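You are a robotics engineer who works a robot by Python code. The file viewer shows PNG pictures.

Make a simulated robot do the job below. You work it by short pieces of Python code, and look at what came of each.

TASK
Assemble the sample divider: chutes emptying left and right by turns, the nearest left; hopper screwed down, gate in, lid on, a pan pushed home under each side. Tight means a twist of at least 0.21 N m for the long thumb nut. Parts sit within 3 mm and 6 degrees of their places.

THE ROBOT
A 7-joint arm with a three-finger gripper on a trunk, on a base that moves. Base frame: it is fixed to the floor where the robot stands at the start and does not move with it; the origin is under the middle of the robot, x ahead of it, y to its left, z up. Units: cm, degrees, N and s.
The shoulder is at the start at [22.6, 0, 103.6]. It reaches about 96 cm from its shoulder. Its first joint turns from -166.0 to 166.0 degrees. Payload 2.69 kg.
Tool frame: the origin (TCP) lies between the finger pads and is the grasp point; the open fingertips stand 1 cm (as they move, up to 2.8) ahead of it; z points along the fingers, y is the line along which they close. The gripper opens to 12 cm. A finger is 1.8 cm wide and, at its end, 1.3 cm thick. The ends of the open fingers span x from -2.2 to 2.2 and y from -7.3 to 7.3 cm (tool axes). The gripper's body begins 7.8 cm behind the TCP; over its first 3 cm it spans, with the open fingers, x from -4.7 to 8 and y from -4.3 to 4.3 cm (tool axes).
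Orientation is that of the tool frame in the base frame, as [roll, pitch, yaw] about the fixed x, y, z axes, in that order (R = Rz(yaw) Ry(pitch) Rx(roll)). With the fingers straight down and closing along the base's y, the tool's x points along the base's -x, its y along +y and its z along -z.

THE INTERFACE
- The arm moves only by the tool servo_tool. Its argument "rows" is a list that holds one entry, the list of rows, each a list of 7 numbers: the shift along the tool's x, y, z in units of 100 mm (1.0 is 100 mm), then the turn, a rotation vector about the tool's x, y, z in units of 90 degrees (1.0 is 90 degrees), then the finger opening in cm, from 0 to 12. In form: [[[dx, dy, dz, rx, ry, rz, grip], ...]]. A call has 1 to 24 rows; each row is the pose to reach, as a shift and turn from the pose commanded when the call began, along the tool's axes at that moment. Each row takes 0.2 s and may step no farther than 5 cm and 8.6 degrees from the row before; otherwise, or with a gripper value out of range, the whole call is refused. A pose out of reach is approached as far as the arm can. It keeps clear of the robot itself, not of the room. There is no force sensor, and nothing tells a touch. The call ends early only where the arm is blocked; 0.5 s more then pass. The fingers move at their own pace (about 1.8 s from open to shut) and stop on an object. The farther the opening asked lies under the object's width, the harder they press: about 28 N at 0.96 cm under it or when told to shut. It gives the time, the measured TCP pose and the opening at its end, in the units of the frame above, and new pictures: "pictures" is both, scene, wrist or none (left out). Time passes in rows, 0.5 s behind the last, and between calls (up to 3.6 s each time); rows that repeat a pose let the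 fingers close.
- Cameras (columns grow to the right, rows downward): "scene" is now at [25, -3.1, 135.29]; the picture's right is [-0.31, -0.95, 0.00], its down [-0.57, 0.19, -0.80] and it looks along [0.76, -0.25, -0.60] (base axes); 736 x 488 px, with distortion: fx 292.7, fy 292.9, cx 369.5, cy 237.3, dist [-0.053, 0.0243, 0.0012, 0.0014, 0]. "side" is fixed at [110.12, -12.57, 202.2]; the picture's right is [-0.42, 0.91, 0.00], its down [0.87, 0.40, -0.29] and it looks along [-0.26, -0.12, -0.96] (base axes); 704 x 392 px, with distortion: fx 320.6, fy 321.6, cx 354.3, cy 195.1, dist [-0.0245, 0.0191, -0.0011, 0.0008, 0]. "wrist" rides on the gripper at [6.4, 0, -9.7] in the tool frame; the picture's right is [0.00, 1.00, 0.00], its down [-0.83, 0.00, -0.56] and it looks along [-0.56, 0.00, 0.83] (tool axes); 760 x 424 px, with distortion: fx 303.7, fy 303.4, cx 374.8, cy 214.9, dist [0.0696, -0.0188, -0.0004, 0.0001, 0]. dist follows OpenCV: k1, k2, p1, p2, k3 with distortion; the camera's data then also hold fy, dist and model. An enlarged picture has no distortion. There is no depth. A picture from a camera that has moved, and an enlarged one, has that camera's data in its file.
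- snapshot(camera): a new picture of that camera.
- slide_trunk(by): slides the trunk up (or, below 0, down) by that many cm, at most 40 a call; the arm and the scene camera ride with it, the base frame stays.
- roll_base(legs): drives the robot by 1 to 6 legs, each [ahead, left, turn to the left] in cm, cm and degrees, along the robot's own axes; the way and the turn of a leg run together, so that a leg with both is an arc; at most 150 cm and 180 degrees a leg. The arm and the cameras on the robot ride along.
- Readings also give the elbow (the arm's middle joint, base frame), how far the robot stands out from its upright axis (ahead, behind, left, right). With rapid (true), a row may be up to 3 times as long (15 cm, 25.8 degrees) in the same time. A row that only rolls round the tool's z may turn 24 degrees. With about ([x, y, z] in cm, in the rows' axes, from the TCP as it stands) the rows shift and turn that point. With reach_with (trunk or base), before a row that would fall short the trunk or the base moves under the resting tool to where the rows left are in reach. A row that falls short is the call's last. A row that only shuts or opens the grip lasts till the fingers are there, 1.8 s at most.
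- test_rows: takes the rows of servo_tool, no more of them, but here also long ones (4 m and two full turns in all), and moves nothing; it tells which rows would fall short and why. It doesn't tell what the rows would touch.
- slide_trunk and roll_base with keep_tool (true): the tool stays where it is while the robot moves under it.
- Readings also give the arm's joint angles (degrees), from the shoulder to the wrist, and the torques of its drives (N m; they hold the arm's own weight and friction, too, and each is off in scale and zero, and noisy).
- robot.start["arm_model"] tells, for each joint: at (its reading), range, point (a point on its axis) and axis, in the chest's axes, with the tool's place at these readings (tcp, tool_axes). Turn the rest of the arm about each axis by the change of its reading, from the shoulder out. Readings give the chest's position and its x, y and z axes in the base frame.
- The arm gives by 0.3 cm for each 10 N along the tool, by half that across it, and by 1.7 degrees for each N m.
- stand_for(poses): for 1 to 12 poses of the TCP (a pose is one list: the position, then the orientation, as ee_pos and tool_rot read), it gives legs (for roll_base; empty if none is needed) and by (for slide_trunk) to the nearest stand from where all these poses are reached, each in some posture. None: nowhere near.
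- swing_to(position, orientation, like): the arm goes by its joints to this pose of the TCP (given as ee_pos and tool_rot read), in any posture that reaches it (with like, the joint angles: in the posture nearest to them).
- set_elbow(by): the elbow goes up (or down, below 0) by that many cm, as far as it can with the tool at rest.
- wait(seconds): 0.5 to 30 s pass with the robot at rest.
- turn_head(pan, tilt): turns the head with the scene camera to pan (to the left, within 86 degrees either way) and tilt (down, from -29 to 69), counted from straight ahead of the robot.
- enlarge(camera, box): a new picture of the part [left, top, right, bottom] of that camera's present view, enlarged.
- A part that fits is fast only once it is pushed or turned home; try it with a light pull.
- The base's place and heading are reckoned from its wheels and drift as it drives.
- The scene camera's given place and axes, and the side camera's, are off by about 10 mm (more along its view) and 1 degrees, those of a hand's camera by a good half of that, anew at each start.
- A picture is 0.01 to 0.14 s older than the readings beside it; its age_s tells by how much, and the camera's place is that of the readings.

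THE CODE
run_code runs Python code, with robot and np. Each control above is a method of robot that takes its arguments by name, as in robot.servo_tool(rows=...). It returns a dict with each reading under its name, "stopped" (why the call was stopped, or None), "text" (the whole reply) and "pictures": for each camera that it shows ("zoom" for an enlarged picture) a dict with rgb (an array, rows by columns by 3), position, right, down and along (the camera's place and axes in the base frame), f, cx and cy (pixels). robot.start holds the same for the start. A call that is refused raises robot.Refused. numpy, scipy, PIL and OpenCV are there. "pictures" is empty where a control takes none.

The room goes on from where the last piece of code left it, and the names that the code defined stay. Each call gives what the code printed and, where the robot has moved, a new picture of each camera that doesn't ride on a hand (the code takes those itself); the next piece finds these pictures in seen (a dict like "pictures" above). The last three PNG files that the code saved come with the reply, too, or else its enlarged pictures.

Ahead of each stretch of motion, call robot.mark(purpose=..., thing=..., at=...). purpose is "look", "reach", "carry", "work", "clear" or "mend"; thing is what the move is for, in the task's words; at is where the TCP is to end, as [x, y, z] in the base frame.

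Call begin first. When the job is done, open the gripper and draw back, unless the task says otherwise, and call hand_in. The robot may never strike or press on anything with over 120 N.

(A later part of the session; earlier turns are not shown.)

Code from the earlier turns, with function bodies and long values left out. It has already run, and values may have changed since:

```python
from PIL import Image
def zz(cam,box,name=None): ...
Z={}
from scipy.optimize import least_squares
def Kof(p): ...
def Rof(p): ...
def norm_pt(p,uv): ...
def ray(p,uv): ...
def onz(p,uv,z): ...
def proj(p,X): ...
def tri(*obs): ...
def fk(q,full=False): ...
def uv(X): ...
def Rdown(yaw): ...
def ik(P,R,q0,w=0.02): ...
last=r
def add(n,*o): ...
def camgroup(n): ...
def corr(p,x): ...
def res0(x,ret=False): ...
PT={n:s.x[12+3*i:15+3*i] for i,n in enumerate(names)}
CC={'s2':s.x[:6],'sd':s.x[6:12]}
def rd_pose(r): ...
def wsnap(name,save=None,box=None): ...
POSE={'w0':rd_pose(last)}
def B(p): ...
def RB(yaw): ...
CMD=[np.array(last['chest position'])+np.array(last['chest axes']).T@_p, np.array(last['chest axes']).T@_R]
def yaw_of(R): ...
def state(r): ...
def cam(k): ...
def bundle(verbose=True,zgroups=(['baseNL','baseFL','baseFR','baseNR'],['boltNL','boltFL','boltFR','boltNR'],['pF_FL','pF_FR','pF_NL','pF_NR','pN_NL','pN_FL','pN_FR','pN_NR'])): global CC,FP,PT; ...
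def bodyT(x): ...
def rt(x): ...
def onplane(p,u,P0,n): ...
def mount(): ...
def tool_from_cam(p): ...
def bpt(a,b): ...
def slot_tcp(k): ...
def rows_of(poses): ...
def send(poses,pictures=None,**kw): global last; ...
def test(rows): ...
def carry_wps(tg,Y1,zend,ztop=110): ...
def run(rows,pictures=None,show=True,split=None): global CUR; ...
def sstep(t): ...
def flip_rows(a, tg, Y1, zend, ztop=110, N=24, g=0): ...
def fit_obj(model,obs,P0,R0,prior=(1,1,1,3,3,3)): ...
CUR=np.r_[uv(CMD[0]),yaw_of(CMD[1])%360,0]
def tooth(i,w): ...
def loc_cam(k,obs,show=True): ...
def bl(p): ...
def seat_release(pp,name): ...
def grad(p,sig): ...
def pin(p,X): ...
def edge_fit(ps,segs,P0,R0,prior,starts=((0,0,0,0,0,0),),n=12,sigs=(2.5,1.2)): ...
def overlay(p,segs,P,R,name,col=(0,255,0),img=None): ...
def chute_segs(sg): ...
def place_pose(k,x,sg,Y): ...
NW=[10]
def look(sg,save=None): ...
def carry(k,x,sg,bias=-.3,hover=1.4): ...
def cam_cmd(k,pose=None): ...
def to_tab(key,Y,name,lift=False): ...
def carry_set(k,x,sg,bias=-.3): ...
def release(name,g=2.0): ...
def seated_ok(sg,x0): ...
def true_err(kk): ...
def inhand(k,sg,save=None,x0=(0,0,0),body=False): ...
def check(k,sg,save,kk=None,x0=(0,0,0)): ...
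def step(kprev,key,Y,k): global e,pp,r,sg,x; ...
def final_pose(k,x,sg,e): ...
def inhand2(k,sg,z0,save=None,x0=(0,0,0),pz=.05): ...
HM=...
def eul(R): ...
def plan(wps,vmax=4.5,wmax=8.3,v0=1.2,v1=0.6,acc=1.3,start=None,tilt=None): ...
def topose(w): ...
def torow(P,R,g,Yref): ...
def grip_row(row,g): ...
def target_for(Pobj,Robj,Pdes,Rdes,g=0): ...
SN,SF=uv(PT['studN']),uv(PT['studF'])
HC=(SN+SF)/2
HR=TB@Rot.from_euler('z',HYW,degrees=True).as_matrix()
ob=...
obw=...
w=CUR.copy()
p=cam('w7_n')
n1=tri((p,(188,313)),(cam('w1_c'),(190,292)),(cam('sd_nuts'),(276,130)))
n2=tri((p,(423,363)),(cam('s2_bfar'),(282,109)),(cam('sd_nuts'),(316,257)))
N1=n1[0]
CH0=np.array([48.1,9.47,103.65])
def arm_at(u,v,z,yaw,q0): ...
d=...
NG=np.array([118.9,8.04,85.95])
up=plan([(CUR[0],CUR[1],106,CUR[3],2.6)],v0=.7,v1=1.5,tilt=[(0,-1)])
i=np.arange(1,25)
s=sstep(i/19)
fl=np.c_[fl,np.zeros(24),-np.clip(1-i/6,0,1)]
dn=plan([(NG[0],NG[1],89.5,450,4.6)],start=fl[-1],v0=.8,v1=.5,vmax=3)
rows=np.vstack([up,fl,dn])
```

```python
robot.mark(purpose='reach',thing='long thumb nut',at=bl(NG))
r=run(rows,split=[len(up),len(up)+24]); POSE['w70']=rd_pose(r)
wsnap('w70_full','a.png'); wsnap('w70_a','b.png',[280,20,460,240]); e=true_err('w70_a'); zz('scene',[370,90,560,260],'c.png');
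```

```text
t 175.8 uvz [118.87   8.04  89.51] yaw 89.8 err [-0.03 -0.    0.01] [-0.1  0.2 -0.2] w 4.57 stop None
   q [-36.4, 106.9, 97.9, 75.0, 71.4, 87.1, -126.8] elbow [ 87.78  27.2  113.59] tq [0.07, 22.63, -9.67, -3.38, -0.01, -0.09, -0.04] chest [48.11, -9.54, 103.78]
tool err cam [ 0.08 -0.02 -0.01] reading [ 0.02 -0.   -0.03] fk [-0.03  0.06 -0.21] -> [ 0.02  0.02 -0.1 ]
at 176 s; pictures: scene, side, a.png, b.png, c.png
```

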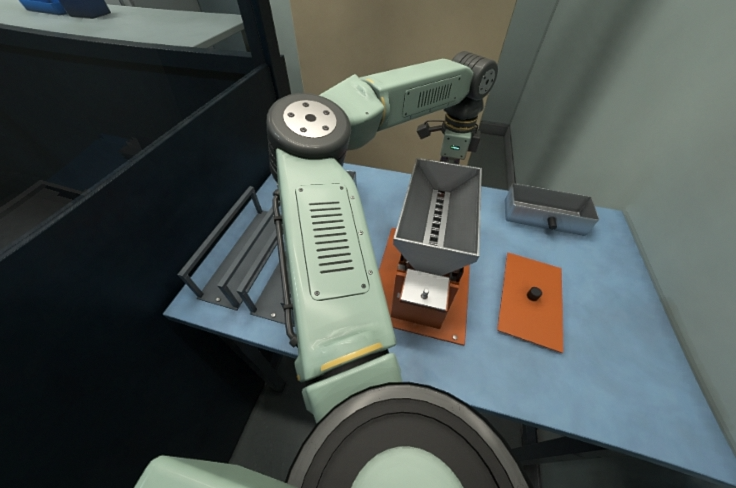

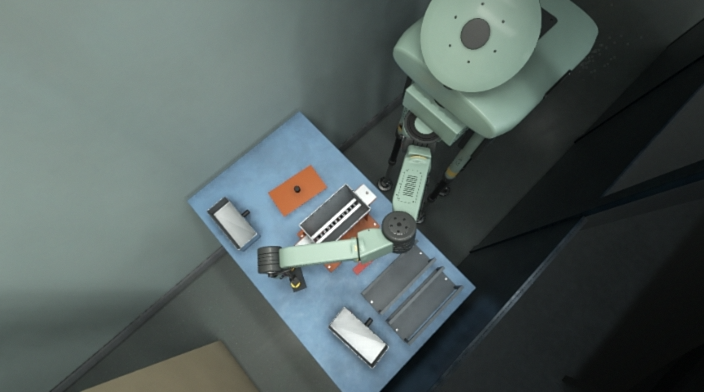

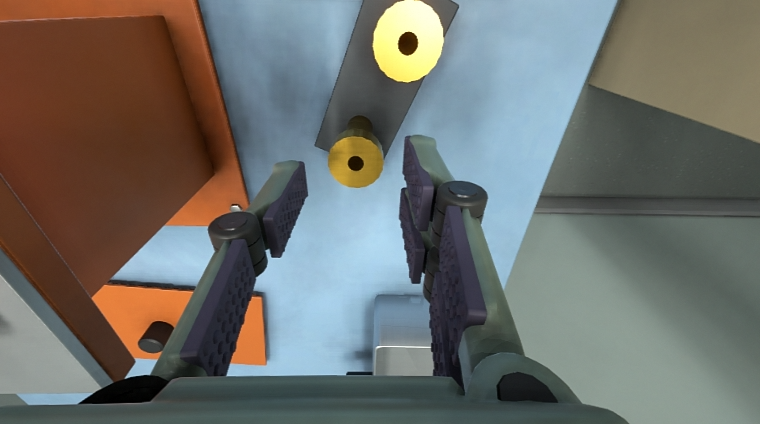

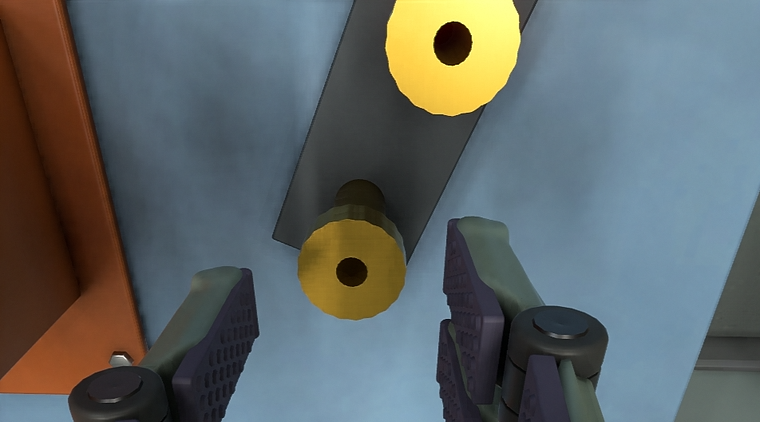

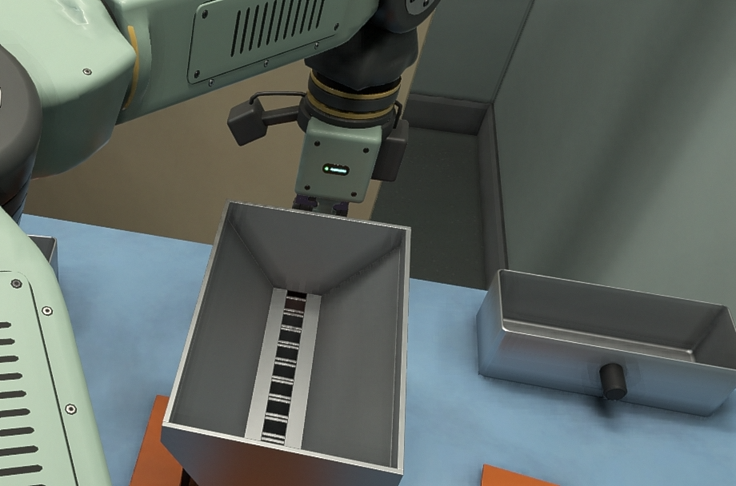

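```python
p=cam('w70_a'); P,R=tool_from_cam(p)
X1=onz(p,(352,271.5),84.62); X2=onz(p,(453,43),84.62); print(uv(X1),uv(X2),'in tool',R.T@(X1-P),'dia',np.linalg.norm(onz(p,(298,269),84.62)-onz(p,(407,269),84.62)))
NUT2=uv(X2)-uv(P-CMD[0])+e; print(NUT2)
d=uv(X1-P); tgt=np.r_[CUR[:2]+d[:2],85.85]; print(tgt)
assert np.linalg.norm(d[:2])<.3
rows=plan([(tgt[0],tgt[1],88,450,4.3,.3),(*tgt,450,4.0)],v0=.6,vmax=1.2,v1=.35); rows=np.vstack([rows,grip_row(rows[-1],1.6)])
r=run(rows); wsnap('w71_a','a.png',[290,90,430,260]); e=true_err('w71_a')
```

```text
[118.94   7.95  84.62] [121.3   13.5   84.62] in tool [-0.06 -0.03  4.87] dia 2.987933664916503
[121.23  13.54  84.54]
[118.86   7.97  85.85]
t 177.9 uvz [118.79   7.93  85.81] yaw 89.9 err [-0.07 -0.05 -0.04] [ 0.   0.1 -0.1] w 2.76 stop None
   q [-36.3, 104.4, 99.9, 76.2, 73.3, 84.1, -127.7] elbow [ 88.51  27.41 112.34] tq [0.09, 22.36, -9.61, -3.35, 0.02, 0.02, -0.04] chest [48.11, -9.53, 103.78]
tool err cam [ 0.07 -0.15  0.01] reading [-0.02 -0.05 -0.08] fk [ 0.06 -0.06 -0.14] -> [ 0.04 -0.08 -0.08]
at 178 s; pictures: scene, side, a.png
```

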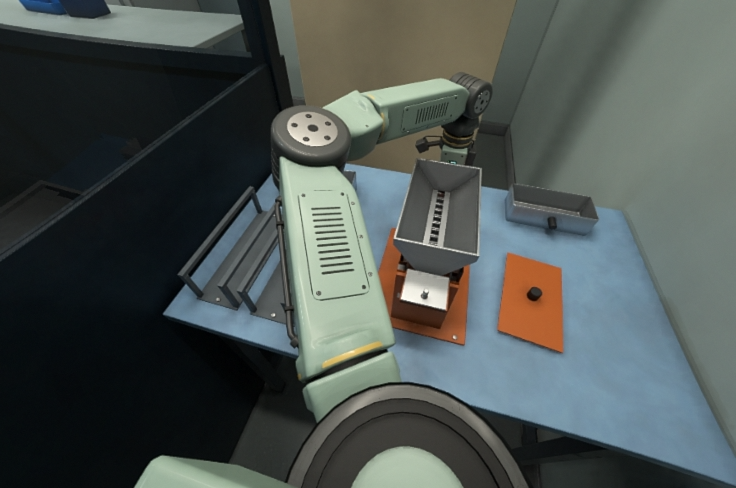

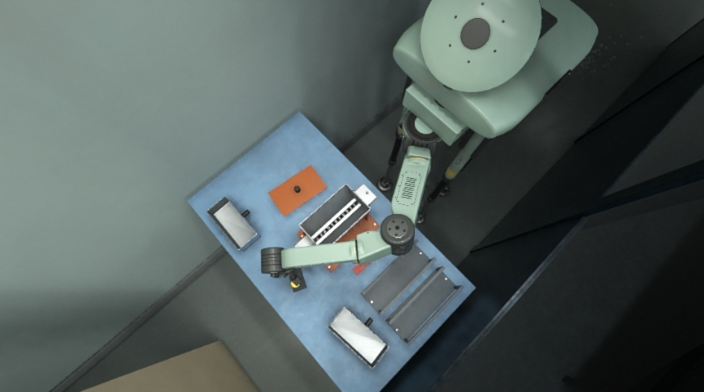

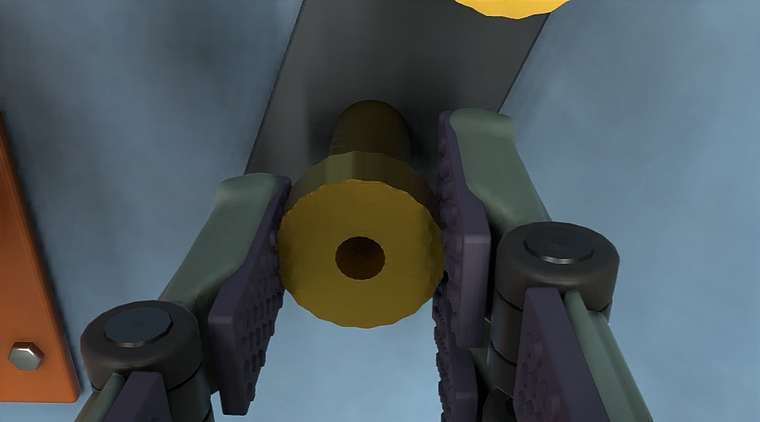

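```python
G=1.6
robot.mark(purpose='carry',thing='long thumb nut',at=bl([SF[0],SF[1],103]))
rows=plan([(CUR[0],CUR[1],90,450,G,0,1.5),(CUR[0],CUR[1],106,455,G,4),(SF[0],SF[1],106,478,G)],v0=.5,v1=.4,vmax=3.5)
tt=test(rows); print(tt); assert 'every row' in tt
r=run(rows); POSE['w72']=rd_pose(r); wsnap('w72_full','a.png'); wsnap('w72_a','b.png',[290,70,430,260]); e=true_err('w72_a'); zz('scene',[400,110,500,190],'c.png');
```

```text
every row is in reach
t 180.8 uvz [111.24   9.12 106.15] yaw 118.1 err [-0.02  0.11  0.15] [-0.09  0.18  0.1 ] w 2.76 stop None
   q [-45.8, 119.5, 83.3, 81.5, 61.1, 100.1, -158.1] elbow [ 82.42  29.81 121.88] tq [0.28, 18.88, -8.88, -4.86, -0.08, 0.09, 0.04] chest [48.18, -9.55, 103.75]
tool err cam [ 0.12 -0.06  0.16] reading [0.03 0.11 0.11] fk [ 0.02 -0.01  0.03] -> [0.05 0.01 0.09]
at 181 s; pictures: scene, side, a.png, b.png, c.png
```

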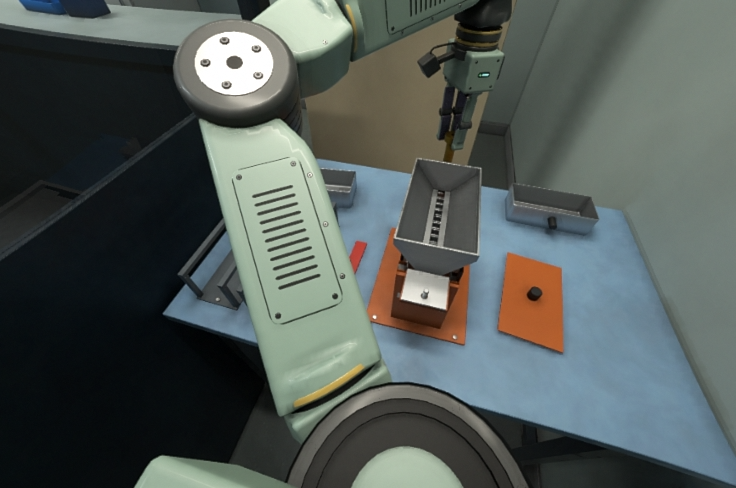

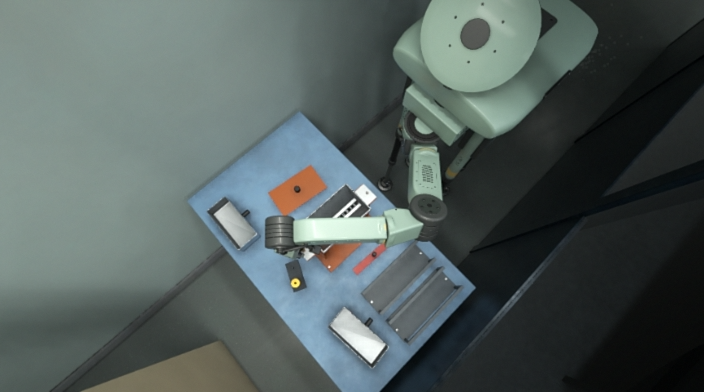

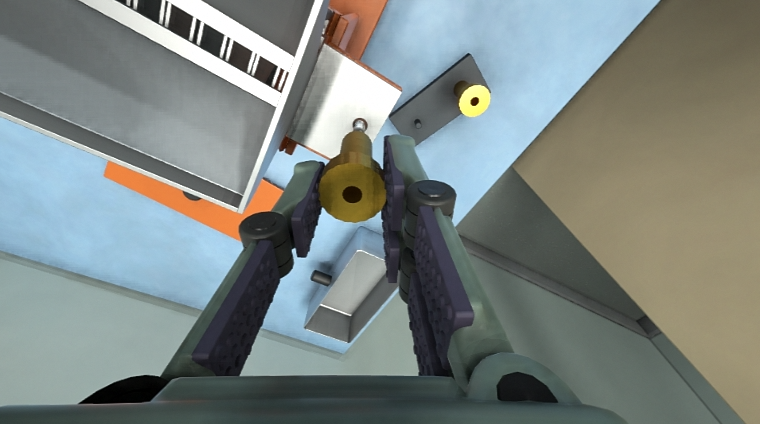

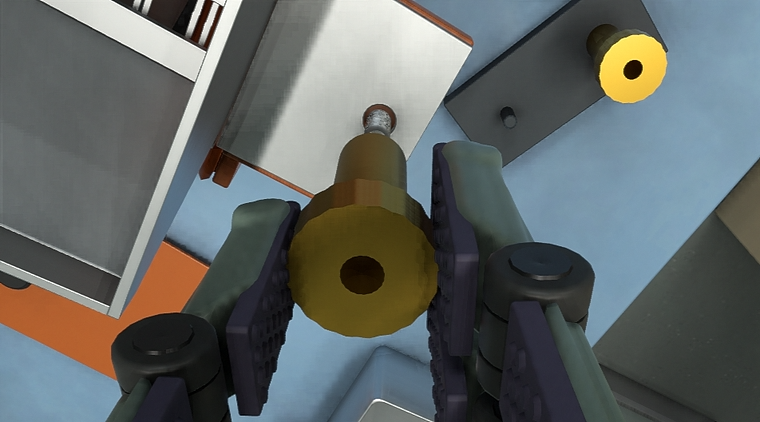

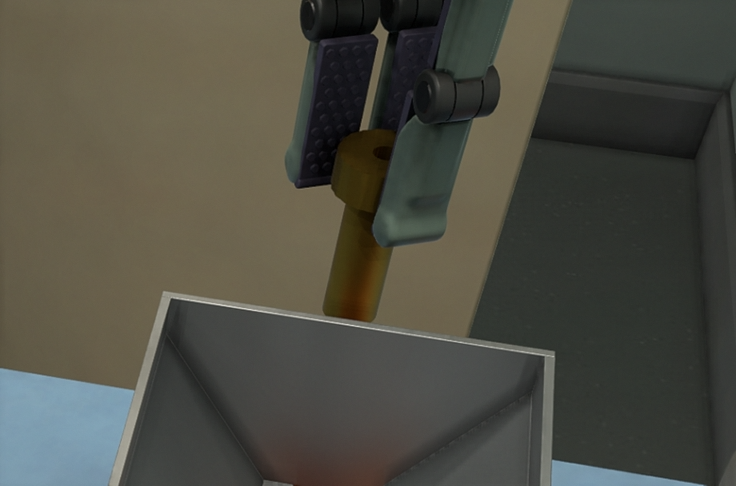

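```python
def arc(r,z,a0,a1,n=8):
    a=np.radians(np.linspace(a0,a1,n+1)); P=[(r*np.cos(t),r*np.sin(t),z) for t in a]; return list(zip(P[:-1],P[1:]))
NL_=5.75
def nut_segs(): return arc(1.49,0,-60,60,6)+arc(1.49,0,120,240,6)+arc(.45,0,0,360,10)+arc(1.49,1.3,-45,45,4)+arc(.8,NL_,-75,75,8)+[((0,.8,3.8),(0,.8,5.6)),((.15,-.79,3.8),(.15,-.79,5.6))]
def nut_fit(k,z0,save=None):
    p=cam(k); P,R=tool_from_cam(p)
    Pn,Rn,x,sc_=edge_fit([p],[nut_segs()],P+R@[0,0,z0],R,(.2,.2,.1,2,2,.1),starts=[(a,b,0,0,0,0) for a in (-.1,0,.1) for b in (-.08,.08)],n=4)
    bot=Pn+Rn@[0,0,NL_]; print('nut in hand',x,'score %.0f'%sc_,'top',uv(Pn),'bottom',uv(bot),'bottom in tool',R.T@(bot-P))
    if save: overlay(p,nut_segs(),Pn,Rn,save)
    return Pn,Rn,bot,R.T@(bot-P),R.T@(Pn-P)
wsnap('w72_b',None,[310,105,400,230]); wsnap('w72_c','b.png',[340,110,380,145])
Pn,Rn,bot,bt,tt_=nut_fit('w72_b',1.2,'a.png')
print('hole',uv(onz(cam('w72_a'),(379,119.5),95.05)),'stud',SF,proj(cam('w72_c'),PT['studF']),proj(cam('w72_c'),B([SF[0],SF[1],95.05])))
```

```text
nut in hand [ 0.15 -0.01 -0.06  0.75  1.06 -0.01] score -152 top [111.3    9.08 105.02] bottom [111.15   9.12  99.27] bottom in tool [ 0.25 -0.08  6.89]
hole [111.26   8.95  95.05] stud [111.25   9.01  96.56] [[369.21 254.3 ]] [[380.64 168.84]]
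at 181 s; pictures: b.png, a.png
```

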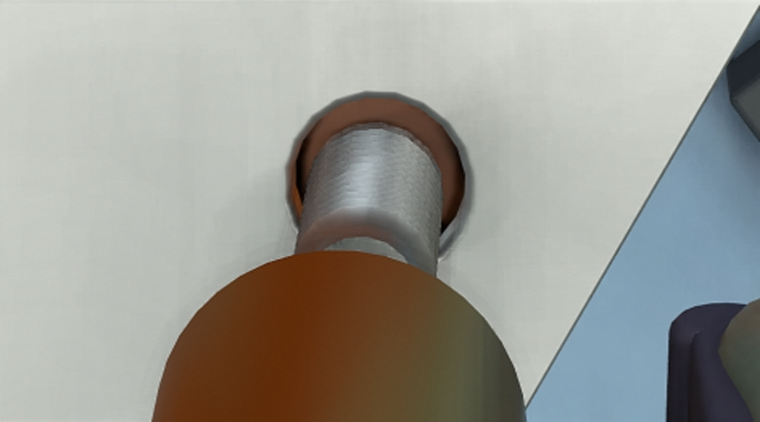

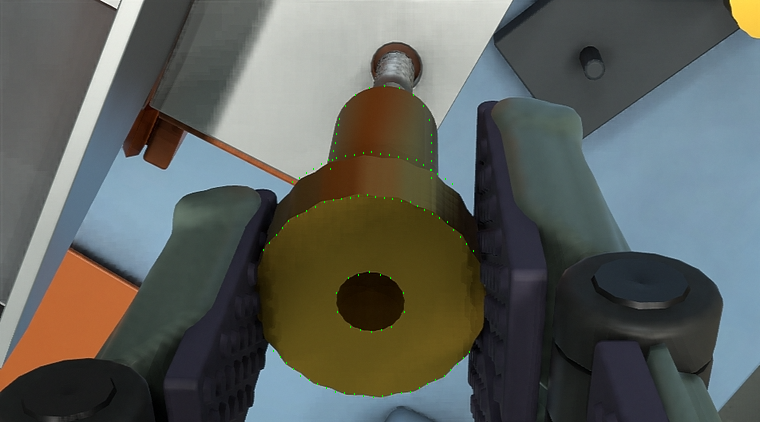

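```python
p=cam('w71_a'); P,R=tool_from_cam(p); print('before lift',R.T@(onz(p,(360,258),P[2]-1.2)-P))
nut_fit('w71_a',1.2,'b.png')
Z['s2_n']=zz('scene',[425,120,485,170],'a.png')
p=cam('s2_n')
for X in (Pn,Pn+Rn@[0,0,2.5],bot,PT['studF']+[0,0,2.7]): print(uv(X),proj(p,X))
```

```text
before lift [ 0.12 -0.01  1.2 ]
nut in hand [ 0.13 -0.01 -0.02  0.67  1.11 -0.  ] score -149 top [118.91   7.95  84.69] bottom [118.83   8.04  78.94] bottom in tool [ 0.24 -0.08  6.92]
[111.3    9.08 105.02] [[360.12 138.91]]
[111.23   9.1  102.52] [[331.02 254.87]]
[111.15   9.12  99.27] [[295.99 394.46]]
[111.25   9.01  99.26] [[301.75 392.88]]
at 181 s; pictures: b.png, a.png
```

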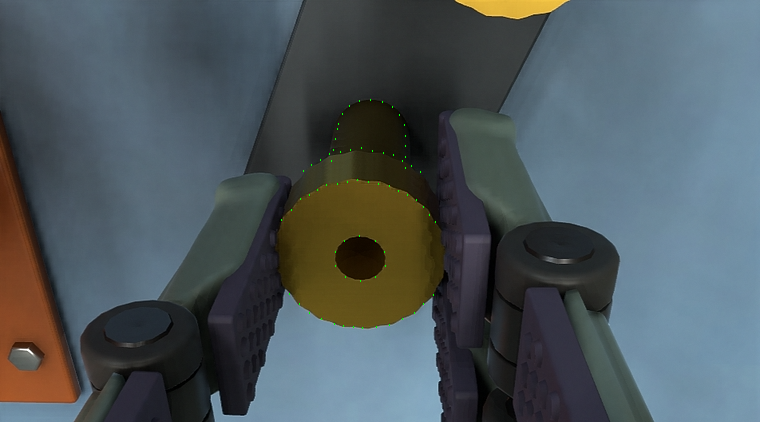

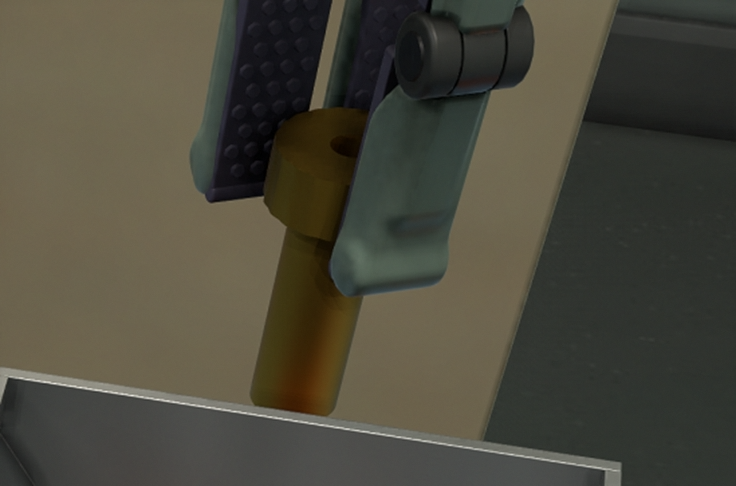

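```python
p=cam('w72_c'); P,R=tool_from_cam(p); St=onz(p,(366,266),96.56); print(uv(St))
NOFF=np.array([.16,-.04,6.95]); d=uv(St-(P+R@NOFF)); print(d)
w=CUR.copy(); w[:2]+=d[:2]; w[2]+=d[2]+.35
r=run(plan([(w[0],w[1],w[2]+1,w[3],G,.3),tuple(w[:5])],vmax=.9,v0=.5,v1=.25))
wsnap('w73_b','a.png',[310,105,400,230]); wsnap('w73_c','b.png',[335,112,380,152]); e=true_err('w73_b')
```

```text
[111.27   8.95  96.56]
[ 0.03 -0.12 -2.65]
t 181.9 uvz [111.11   8.93 103.71] yaw 118.1 err [-0.18  0.03  0.01] [-0.09  0.18  0.1 ] w 2.76 stop None
   q [-46.4, 117.5, 83.7, 84.1, 62.7, 98.4, -159.3] elbow [ 82.57  29.81 120.56] tq [0.47, 19.04, -10.09, -4.64, -0.1, 0.12, 0.02] chest [48.13, -9.59, 103.55]
tool err cam [ 0.02  0.08 -0.08] reading [-0.13  0.03 -0.03] fk [-0.03  0.07  0.09] -> [-0.04  0.06  0.  ]
at 182 s; pictures: scene, side, a.png, b.png
```

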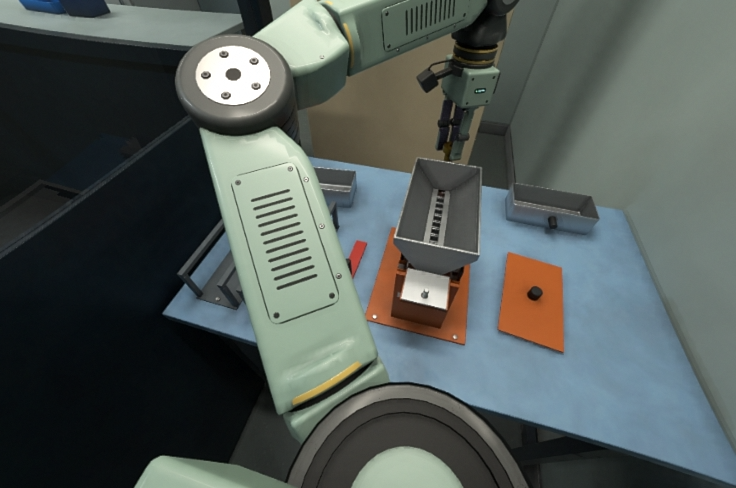

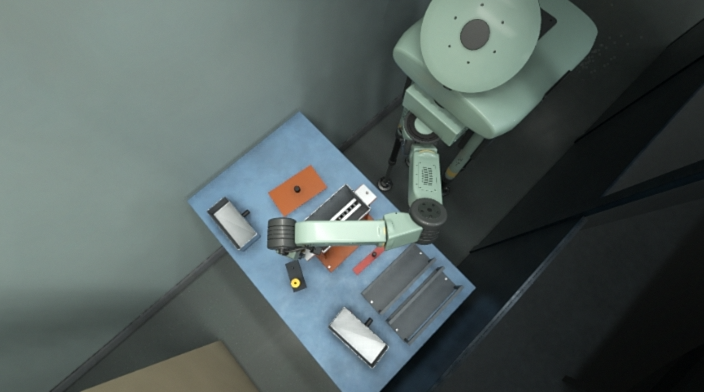

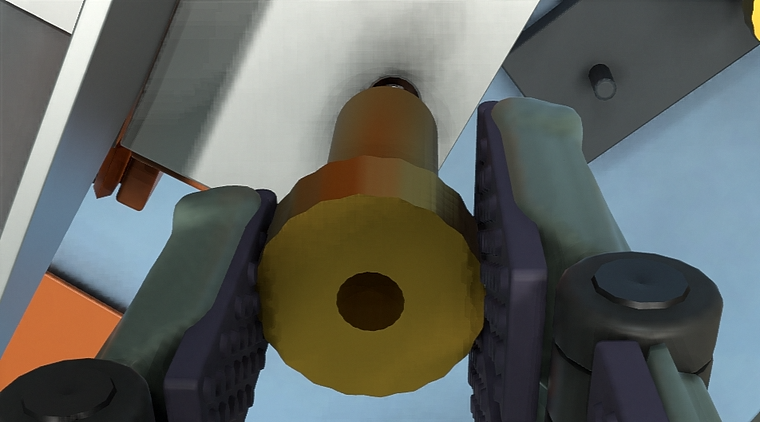

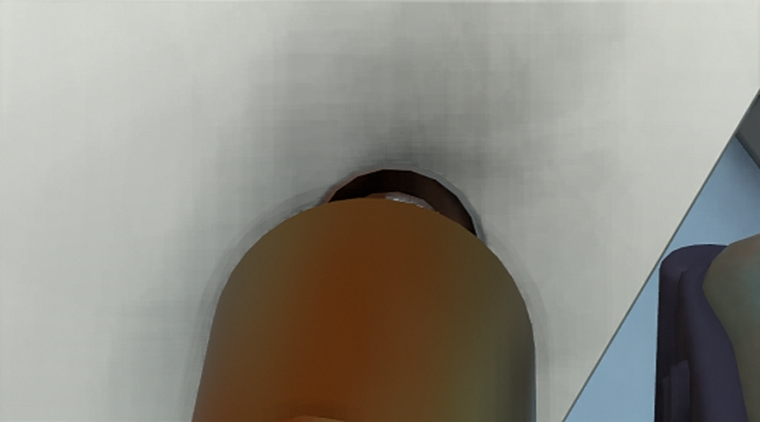

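```python
p=cam('w73_c'); P,R=tool_from_cam(p)
def circ(p,pts,z,r):
    X=np.array([onz(p,u,z) for u in pts]); c0=X.mean(0)[:2]-R[:2,0]*r*.7
    s=least_squares(lambda c:np.linalg.norm(X[:,:2]-c,axis=1)-r,c0); return np.r_[s.x,z],s.fun.round(3)
zb=P[2]-6.95
h,f1=circ(p,[(326,203),(345,181),(393,167),(440,181),(470,210),(480,236)],95.05,.55)
s_,f3=circ(p,[(368,196),(392,192),(420,198),(436,210)],94.8,.4)
n,f2=circ(p,[(222,283),(255,238),(300,211),(377,198),(440,213),(490,248),(522,293)],zb,.8)
print(uv(h),f1,uv(s_),f3,uv(n),f2,'nut in tool',R.T@(n-P))
pp_=cam('w72_c'); P2,R2=tool_from_cam(pp_); print('stud vs hole before',uv(St-onz(pp_,(379,180),95.05)))
```

```text
[111.23   9.03  95.05] [-0.02  0.    0.01  0.01 -0.   -0.02] [111.24   8.96  94.8 ] [-0. -0.  0. -0.] [111.11   9.14  96.67] [ 0.06  0.02 -0.02 -0.04 -0.01  0.02  0.06] nut in tool [ 0.24 -0.07  6.95]
stud vs hole before [-0.01 -0.    1.51]
at 182 s; pictures: none, as the robot has not moved
```

```python
def zinfo(save=None):
    NW[0]+=1; k='w%d_b'%(NW[0]+100); wsnap(k,save,[310,105,400,230]); e=true_err(k); return k,e
w=CUR.copy(); w[0]+=.10; w[1]-=.09
w2=w.copy(); w2[2]-=.35; w3=w.copy(); w3[2]-=.7
robot.mark(purpose='work',thing='long thumb nut',at=bl([SF[0],SF[1],102]))
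r=run(np.array([w,(w+w2)/2,w2,w3])); k,e=zinfo('a.png'); nut_fit(k,1.2); print(CUR[2]+e[2]-6.95)
```

```text
t 183.0 uvz [111.21   8.7  103.1 ] yaw 118.0 err [-0.18 -0.11  0.1 ] [0.04 0.36 0.  ] w 2.76 stop None
   q [-46.1, 117.1, 84.3, 84.4, 63.1, 97.9, -159.6] elbow [ 82.9   29.87 120.08] tq [-0.13, 18.79, -10.05, -4.52, -0.09, -0.17, -0.06] chest [48.12, -9.59, 103.57]
tool err cam [ 0.07 -0.    0.04] reading [-0.13 -0.11  0.06] fk [0.01 0.03 0.09] -> [-0.01 -0.02  0.07]
nut in hand [ 0.13 -0.01 -0.02 -0.12  0.97 -0.  ] score -148 top [111.39   8.91 101.87] bottom [111.32   9.    96.12] bottom in tool [0.22 0.   6.92]
96.11607008727714
at 183 s; pictures: scene, side, a.png
```

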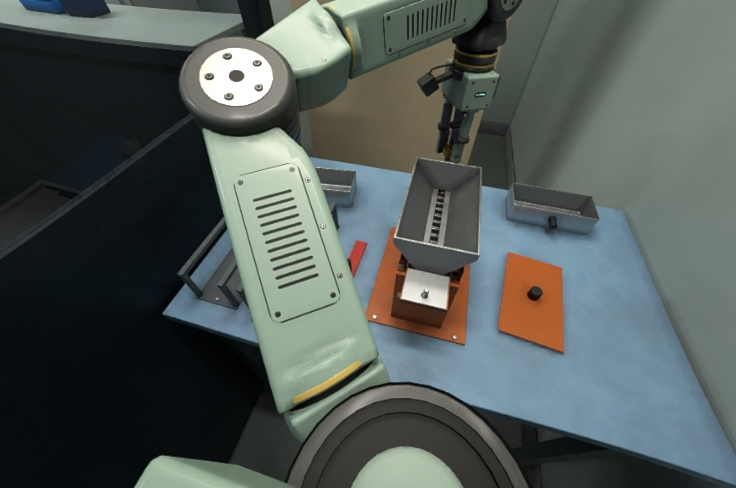

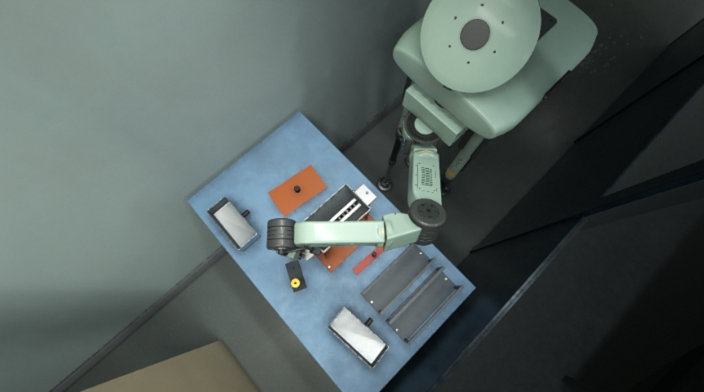

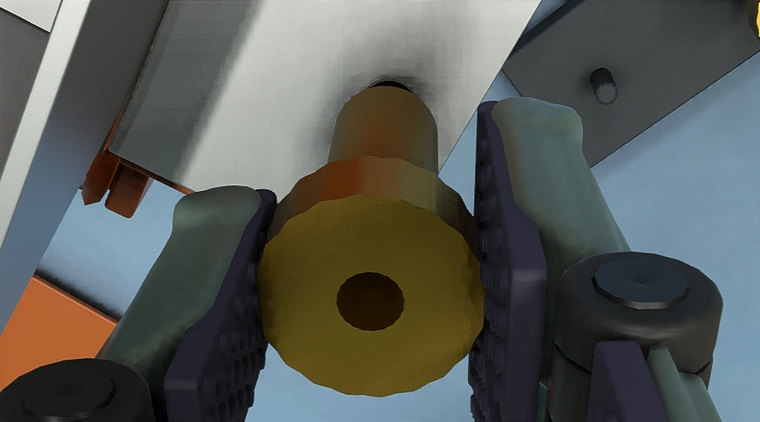

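```python
w=CUR.copy(); w2=w.copy(); w2[2]-=.25; w3=w.copy(); w3[2]-=.5
r=run(np.array([w2,w3])); k,e=zinfo('a.png'); nut_fit(k,1.2); print(CUR[2]+e[2]-6.95)
```

```text
t 183.7 uvz [111.26   8.87 102.64] yaw 117.9 err [-0.13  0.06  0.14] [ 0.03  0.58 -0.1 ] w 2.76 stop None
   q [-46.2, 116.8, 84.6, 84.9, 63.2, 97.5, -159.6] elbow [ 82.72  30.03 119.89] tq [0.69, 18.45, -9.48, -6.15, 0.52, -0.56, 0.04] chest [48.05, -9.59, 103.75]
tool err cam [-0.12  0.05  0.07] reading [-0.08  0.06  0.1 ] fk [-0.05  0.01  0.08] -> [-0.08  0.04  0.08]
nut in hand [ 0.19 -0.02 -0.07 -0.73  1.17  0.01] score -139 top [111.15   9.01 101.45] bottom [111.11   9.15  95.7 ] bottom in tool [0.31 0.05 6.87]
95.63354437574792
at 184 s; pictures: scene, side, a.png
```

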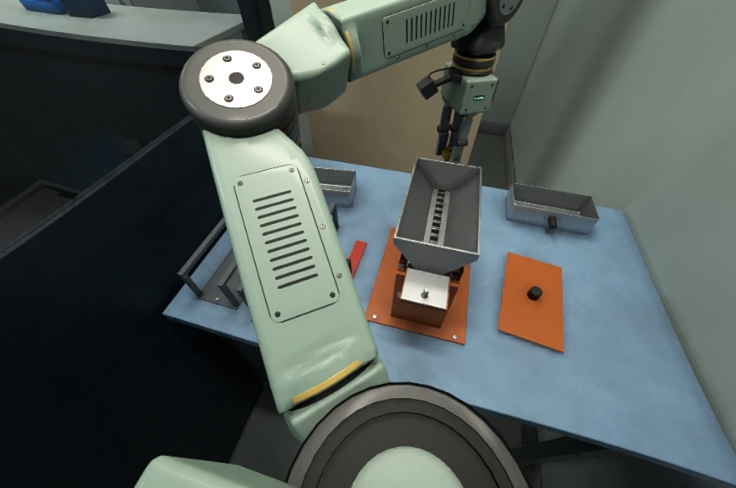

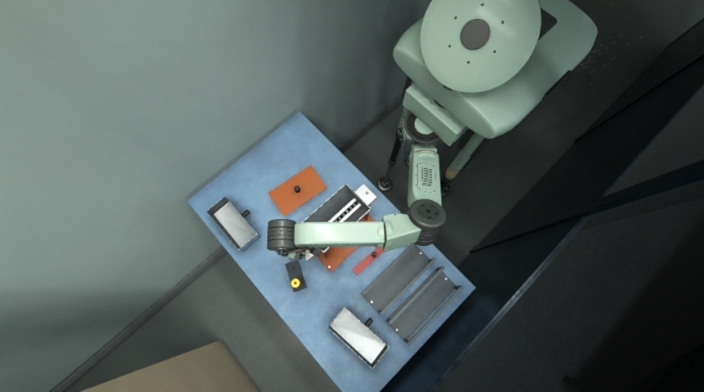

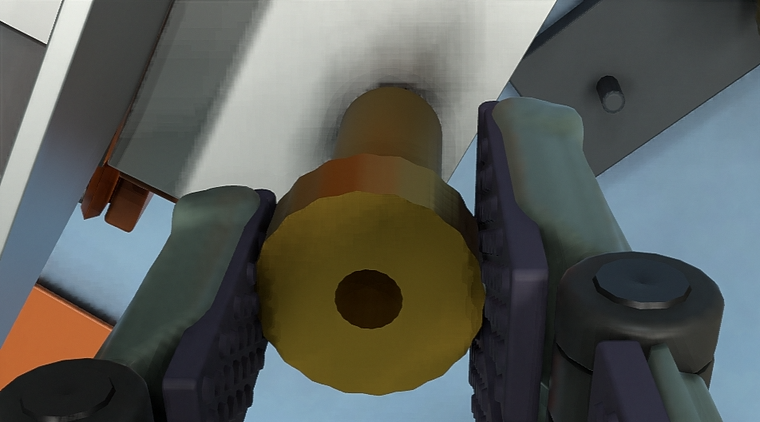

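```python
AX=np.array([111.26,9.0]); OFF=np.array([.16,0,0])
def screw_rows(dyaw,step,dz=0,g=None,off=None):
    off=OFF if off is None else off; n=int(np.ceil(abs(dyaw)/step)); out=[]
    for i in range(1,n+1):
        Y=CUR[3]+dyaw*i/n; c=np.r_[AX,CUR[2]+dz*i/n]-Rdown(Y)@off
        out.append(np.r_[c,Y,G if g is None else g,0,0])
    return np.array(out)
try:
    r=run(screw_rows(-120,20,-.08))
except robot.Refused as ex:
    print('refused',ex)
```

```text
t 185.4 uvz [110.85   9.12 102.57] yaw -1.9 err [-0.25  0.12  0.15] [-0.09  0.2   0.1 ] w 2.76 stop None
   q [-45.4, 108.6, 75.7, 85.8, 71.7, 105.1, -43.3] elbow [ 83.95  30.66 116.01] tq [-0.37, 17.23, -9.38, -3.85, 0.29, -0.49, 0.0] chest [48.23, -9.5, 103.38]
at 185 s; pictures: scene, side
```

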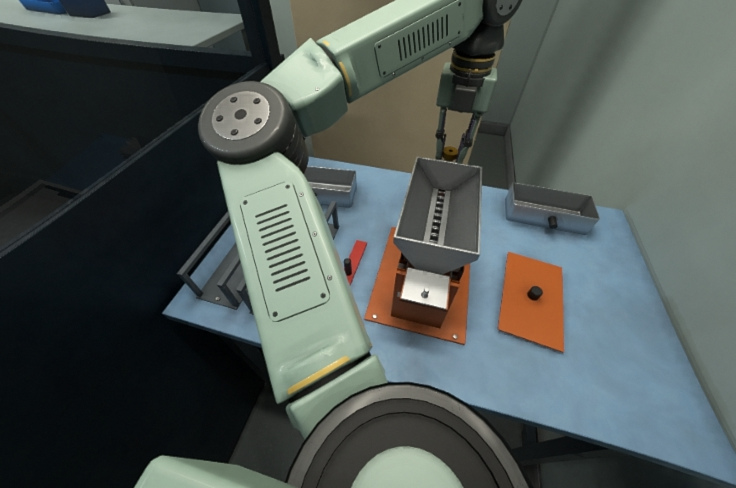

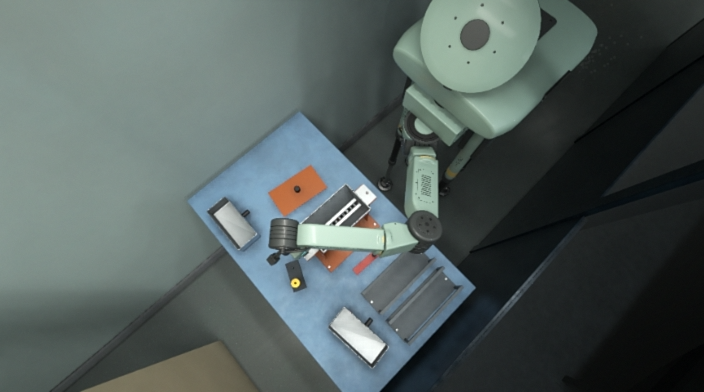

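```python
def side_force(zoff=6.5):
    q=last['joint angles']; P,R,pts,ax=fk(q,True); X=P+R[:,2]*zoff; tq=np.array(last['joint torques'])
    J=np.array([np.cross(ax[i],X-pts[i])/100 for i in (4,5)])[:,:2]
    return np.linalg.solve(J,tq[4:6]-[-.04,.02])   # force the hand puts on the nut (u,v)
print('push',side_force()); k,e=zinfo('a.png'); nut_fit(k,1.2); print(CUR[2]+e[2]-6.95); wsnap('w_t','b.png',[290,70,430,200]);
```

```text
push [ 2.  -0.4]
tool err cam [-0.17  0.09  0.1 ] reading [-0.2   0.12  0.11] fk [-0.05  0.03  0.24] -> [-0.13  0.08  0.16]
nut in hand [ 0.17 -0.01 -0.05  0.35  1.08 -0.01] score -134 top [111.1    9.11 101.37] bottom [111.19   9.13  95.62] bottom in tool [ 0.28 -0.05  6.9 ]
95.6263785957492
at 185 s; pictures: a.png, b.png
```

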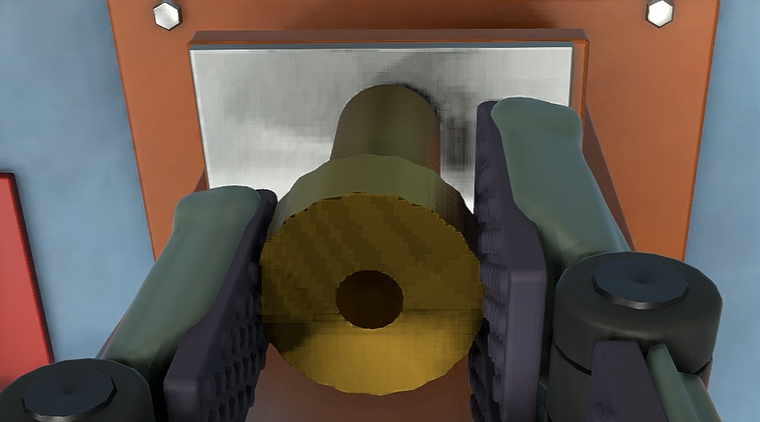

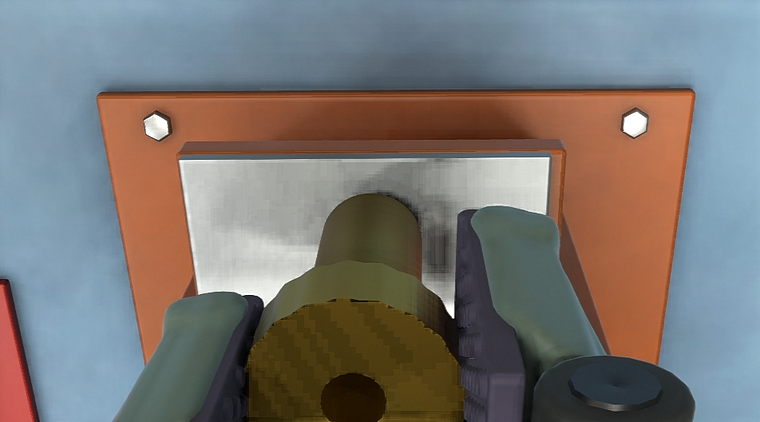

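```python
AX=AX+[-.07,.04]
r=run(screw_rows(-200,20,-.13)); print('push',side_force()); k,e=zinfo('a.png'); nut_fit(k,1.2); print(CUR[2]+e[2]-6.95)
```

```text
t 187.9 uvz [111.38   8.88 102.38] yaw 157.6 err [ 0.04 -0.1   0.09] [-0.02  0.22 -0.4 ] w 2.76 stop None
   q [-44.8, 107.4, 75.0, 85.4, 73.1, 105.7, 157.1] elbow [ 84.71  31.03 115.15] tq [0.16, 17.43, -8.52, -2.87, 0.06, 0.17, 0.08] chest [48.1, -9.55, 103.53]
push [-0.11  0.6 ]
tool err cam [0.01 0.01 0.18] reading [ 0.09 -0.1   0.05] fk [ 0.07 -0.02  0.1 ] -> [ 0.06 -0.04  0.11]
nut in hand [ 0.18 -0.01 -0.05 -0.27  0.98 -0.01] score -145 top [111.18   9.05 101.32] bottom [111.08   9.12  95.57] bottom in tool [0.27 0.01 6.9 ]
95.44654261838012
at 188 s; pictures: scene, side, a.png
```

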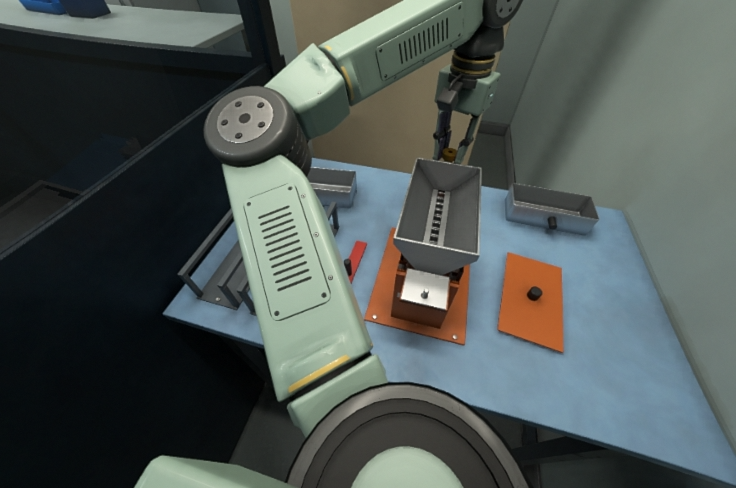

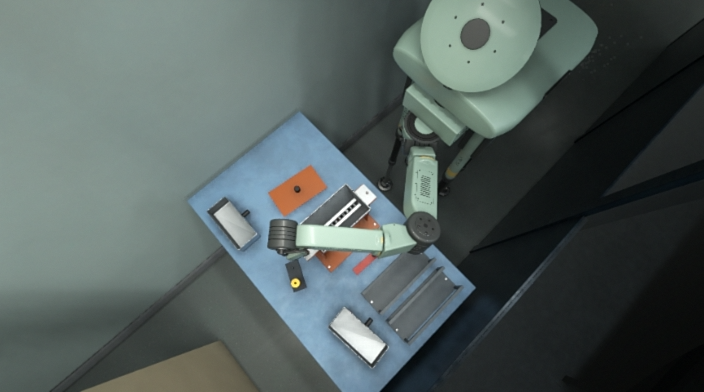

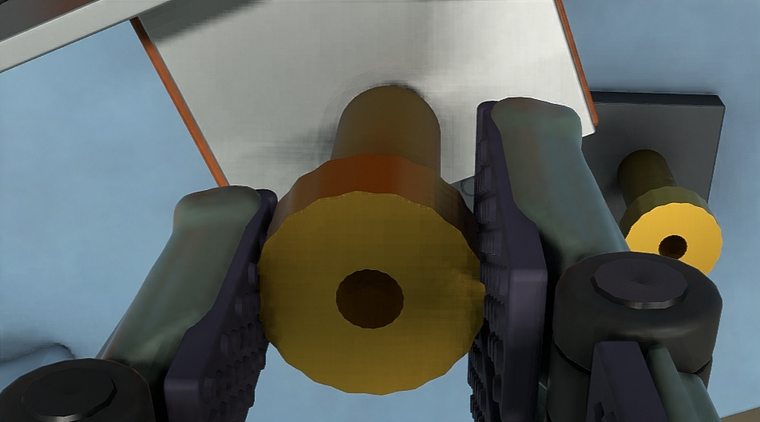

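```python
OFF=np.zeros(3); G=2.2
def rewind(dyaw=320):
    rows=np.vstack([grip_row(CUR,3.7)[None],screw_rows(dyaw,23.5,0,3.7)]); rows=np.vstack([rows,grip_row(rows[-1],G)])
    return run(rows)
AX=AX+[.02,0]
r=rewind(); print('push',side_force()); k,e=zinfo('a.png'); nut_fit(k,1.2)
r=run(screw_rows(-320,23,-.17)); print('push',side_force()); k,e=zinfo('b.png'); nut_fit(k,1.2); print(CUR[2]+e[2]-6.95)
```

```text
t 192.2 uvz [111.1    9.01 102.35] yaw 118.0 err [-0.11 -0.03  0.06] [-0.1  0.4  0. ] w 2.81 stop None
   q [-46.9, 116.6, 84.4, 85.6, 63.4, 97.1, -159.8] elbow [ 82.64  30.39 120.  ] tq [-0.23, 18.29, -9.22, -4.95, 0.47, -0.29, 0.06] chest [48.1, -9.55, 103.49]
push [1.91 0.59]
tool err cam [-0.03 -0.   -0.03] reading [-0.06 -0.03  0.02] fk [0.03 0.05 0.1 ] -> [-0.02  0.01  0.04]
nut in hand [-0.08 -0.01 -0.11 -0.54  1.09  0.  ] score -140 top [111.21   8.96 101.17] bottom [111.16   9.08  95.42] bottom in tool [0.03 0.05 6.84]
t 195.4 uvz [111.12   8.94 102.39] yaw 158.0 err [-0.09 -0.1   0.27] [-0.28  0.11 -0.  ] w 2.79 stop None
   q [-45.3, 106.8, 74.5, 86.2, 73.2, 105.9, 156.3] elbow [ 84.98  31.63 115.  ] tq [-1.05, 18.11, -9.25, -3.62, 1.19, -0.58, 0.04] chest [48.09, -9.54, 103.51]
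push [4.44 1.55]
tool err cam [-0.14 -0.05  0.08] reading [-0.04 -0.1   0.23] fk [-0.12  0.04  0.07] -> [-0.1  -0.03  0.12]
nut in hand [-0.14 -0.01 -0.14 -0.45  1.04 -0.  ] score -149 top [111.2    8.93 101.13] bottom [111.08   8.99  95.39] bottom in tool [-0.04  0.04  6.81]
95.28875914842604
at 195 s; pictures: scene, side, a.png, b.png
```

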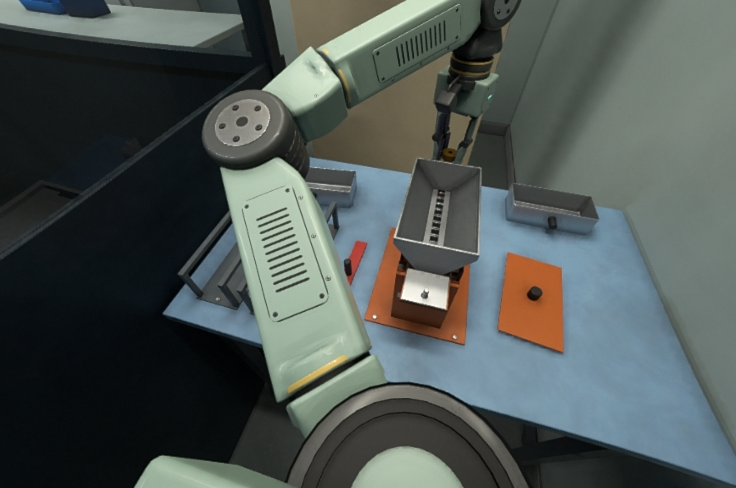

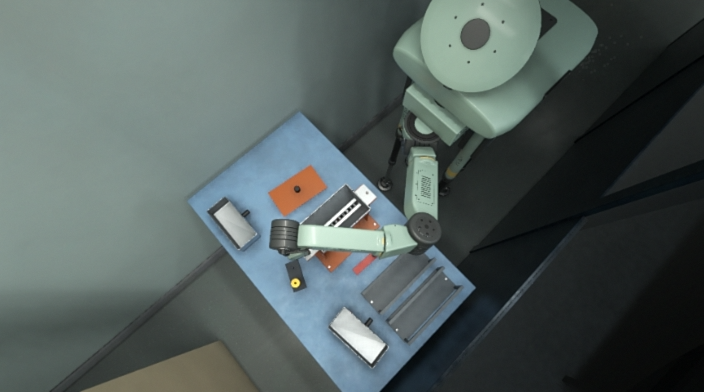

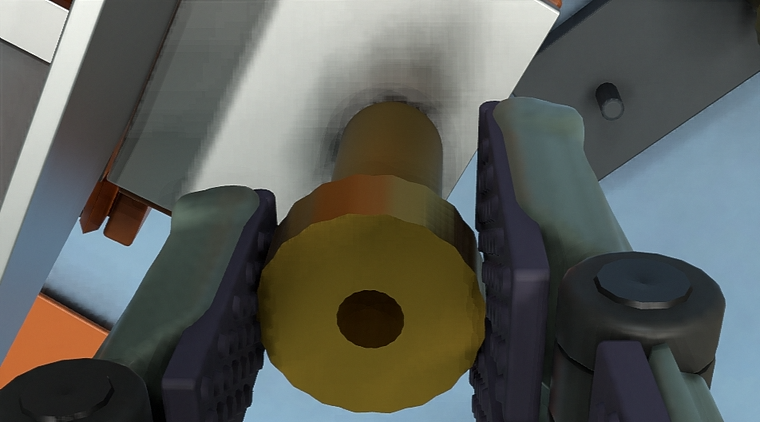

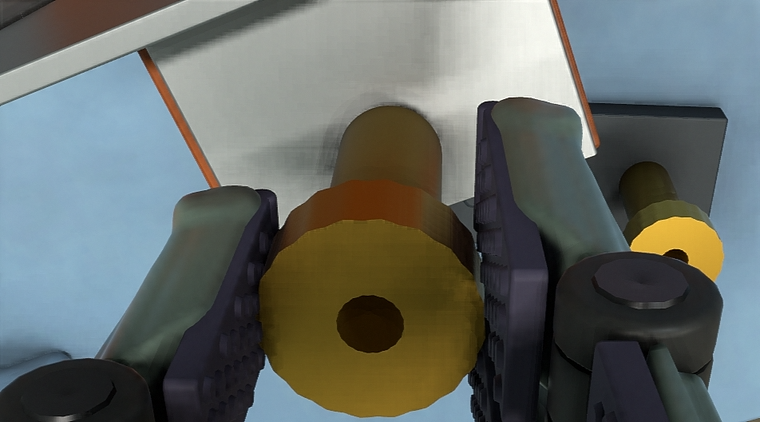

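```python
def nutpic(save): return zz('scene',[425,130,485,175],save)
nutpic('a.png'); AX=np.array([111.2,8.99])
r=rewind(); print('push',side_force()); k,e=zinfo(); _,_,_,_,tt_=nut_fit(k,1.15)
OFF=np.r_[tt_[0],0,0]*.7; AX=CUR[:2]+(Rdown(CUR[3])@OFF)[:2]
r=run(screw_rows(-160,23,-.06)); print('push',side_force())
if abs(r['joint torques'][6])<.15:
    r=run(screw_rows(-160,23,-.06)); print('push',side_force())
k,e=zinfo('c.png'); nut_fit(k,1.15); nutpic('b.png');
```

```text
t 200.0 uvz [111.03   8.93 102.22] yaw 118.0 err [-0.17 -0.06  0.1 ] [-0.18  0.13 -0.  ] w 2.86 stop None
   q [-47.1, 115.3, 83.4, 86.4, 64.8, 97.4, -160.6] elbow [ 83.01  30.74 119.35] tq [-0.43, 18.22, -9.29, -5.01, 0.5, -0.22, 0.02] chest [48.03, -9.49, 103.72]
push [1.81 0.8 ]
tool err cam [-0.06  0.03 -0.01] reading [-0.12 -0.06  0.06] fk [-0.01  0.09 -0.15] -> [-0.06  0.03 -0.04]
nut in hand [-0.04  0.02 -0.18 -0.    1.14  0.01] score -135 top [111.18   9.   101.13] bottom [111.12   9.08  95.38] bottom in tool [0.08 0.02 6.72]
t 202.0 uvz [111.21   8.9  102.1 ] yaw -42.1 err [-0.02 -0.04  0.04] [-0.14 -0.01 -0.1 ] w 2.76 stop None
   q [-45.3, 107.6, 75.5, 86.1, 72.8, 104.9, -3.2] elbow [ 84.25  31.38 115.02] tq [0.16, 17.45, -8.66, -3.08, 0.05, 0.37, 0.0] chest [48.15, -9.43, 103.54]
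push [-0.6   1.05]
t 203.7 uvz [111.     9.   102.06] yaw 157.9 err [-0.19  0.02  0.06] [-0.02  0.22 -0.1 ] w 2.76 stop None
   q [-45.1, 106.4, 74.4, 86.3, 73.7, 106.1, 156.2] elbow [ 84.67  31.44 114.61] tq [-0.09, 19.16, -10.07, -3.55, 0.51, -0.49, 0.06] chest [48.16, -9.43, 103.59]
push [2.55 0.11]
tool err cam [ 0.02  0.01 -0.02] reading [-0.14  0.02  0.02] fk [-0.06  0.05 -0.03] -> [-0.06  0.03 -0.01]
nut in hand [-0.1   0.02 -0.19 -0.45  0.66  0.01] score -152 top [111.3    8.97 101.02] bottom [111.22   9.04  95.27] bottom in tool [-0.03  0.06  6.71]
at 204 s; pictures: scene, side, a.png, c.png, b.png
```

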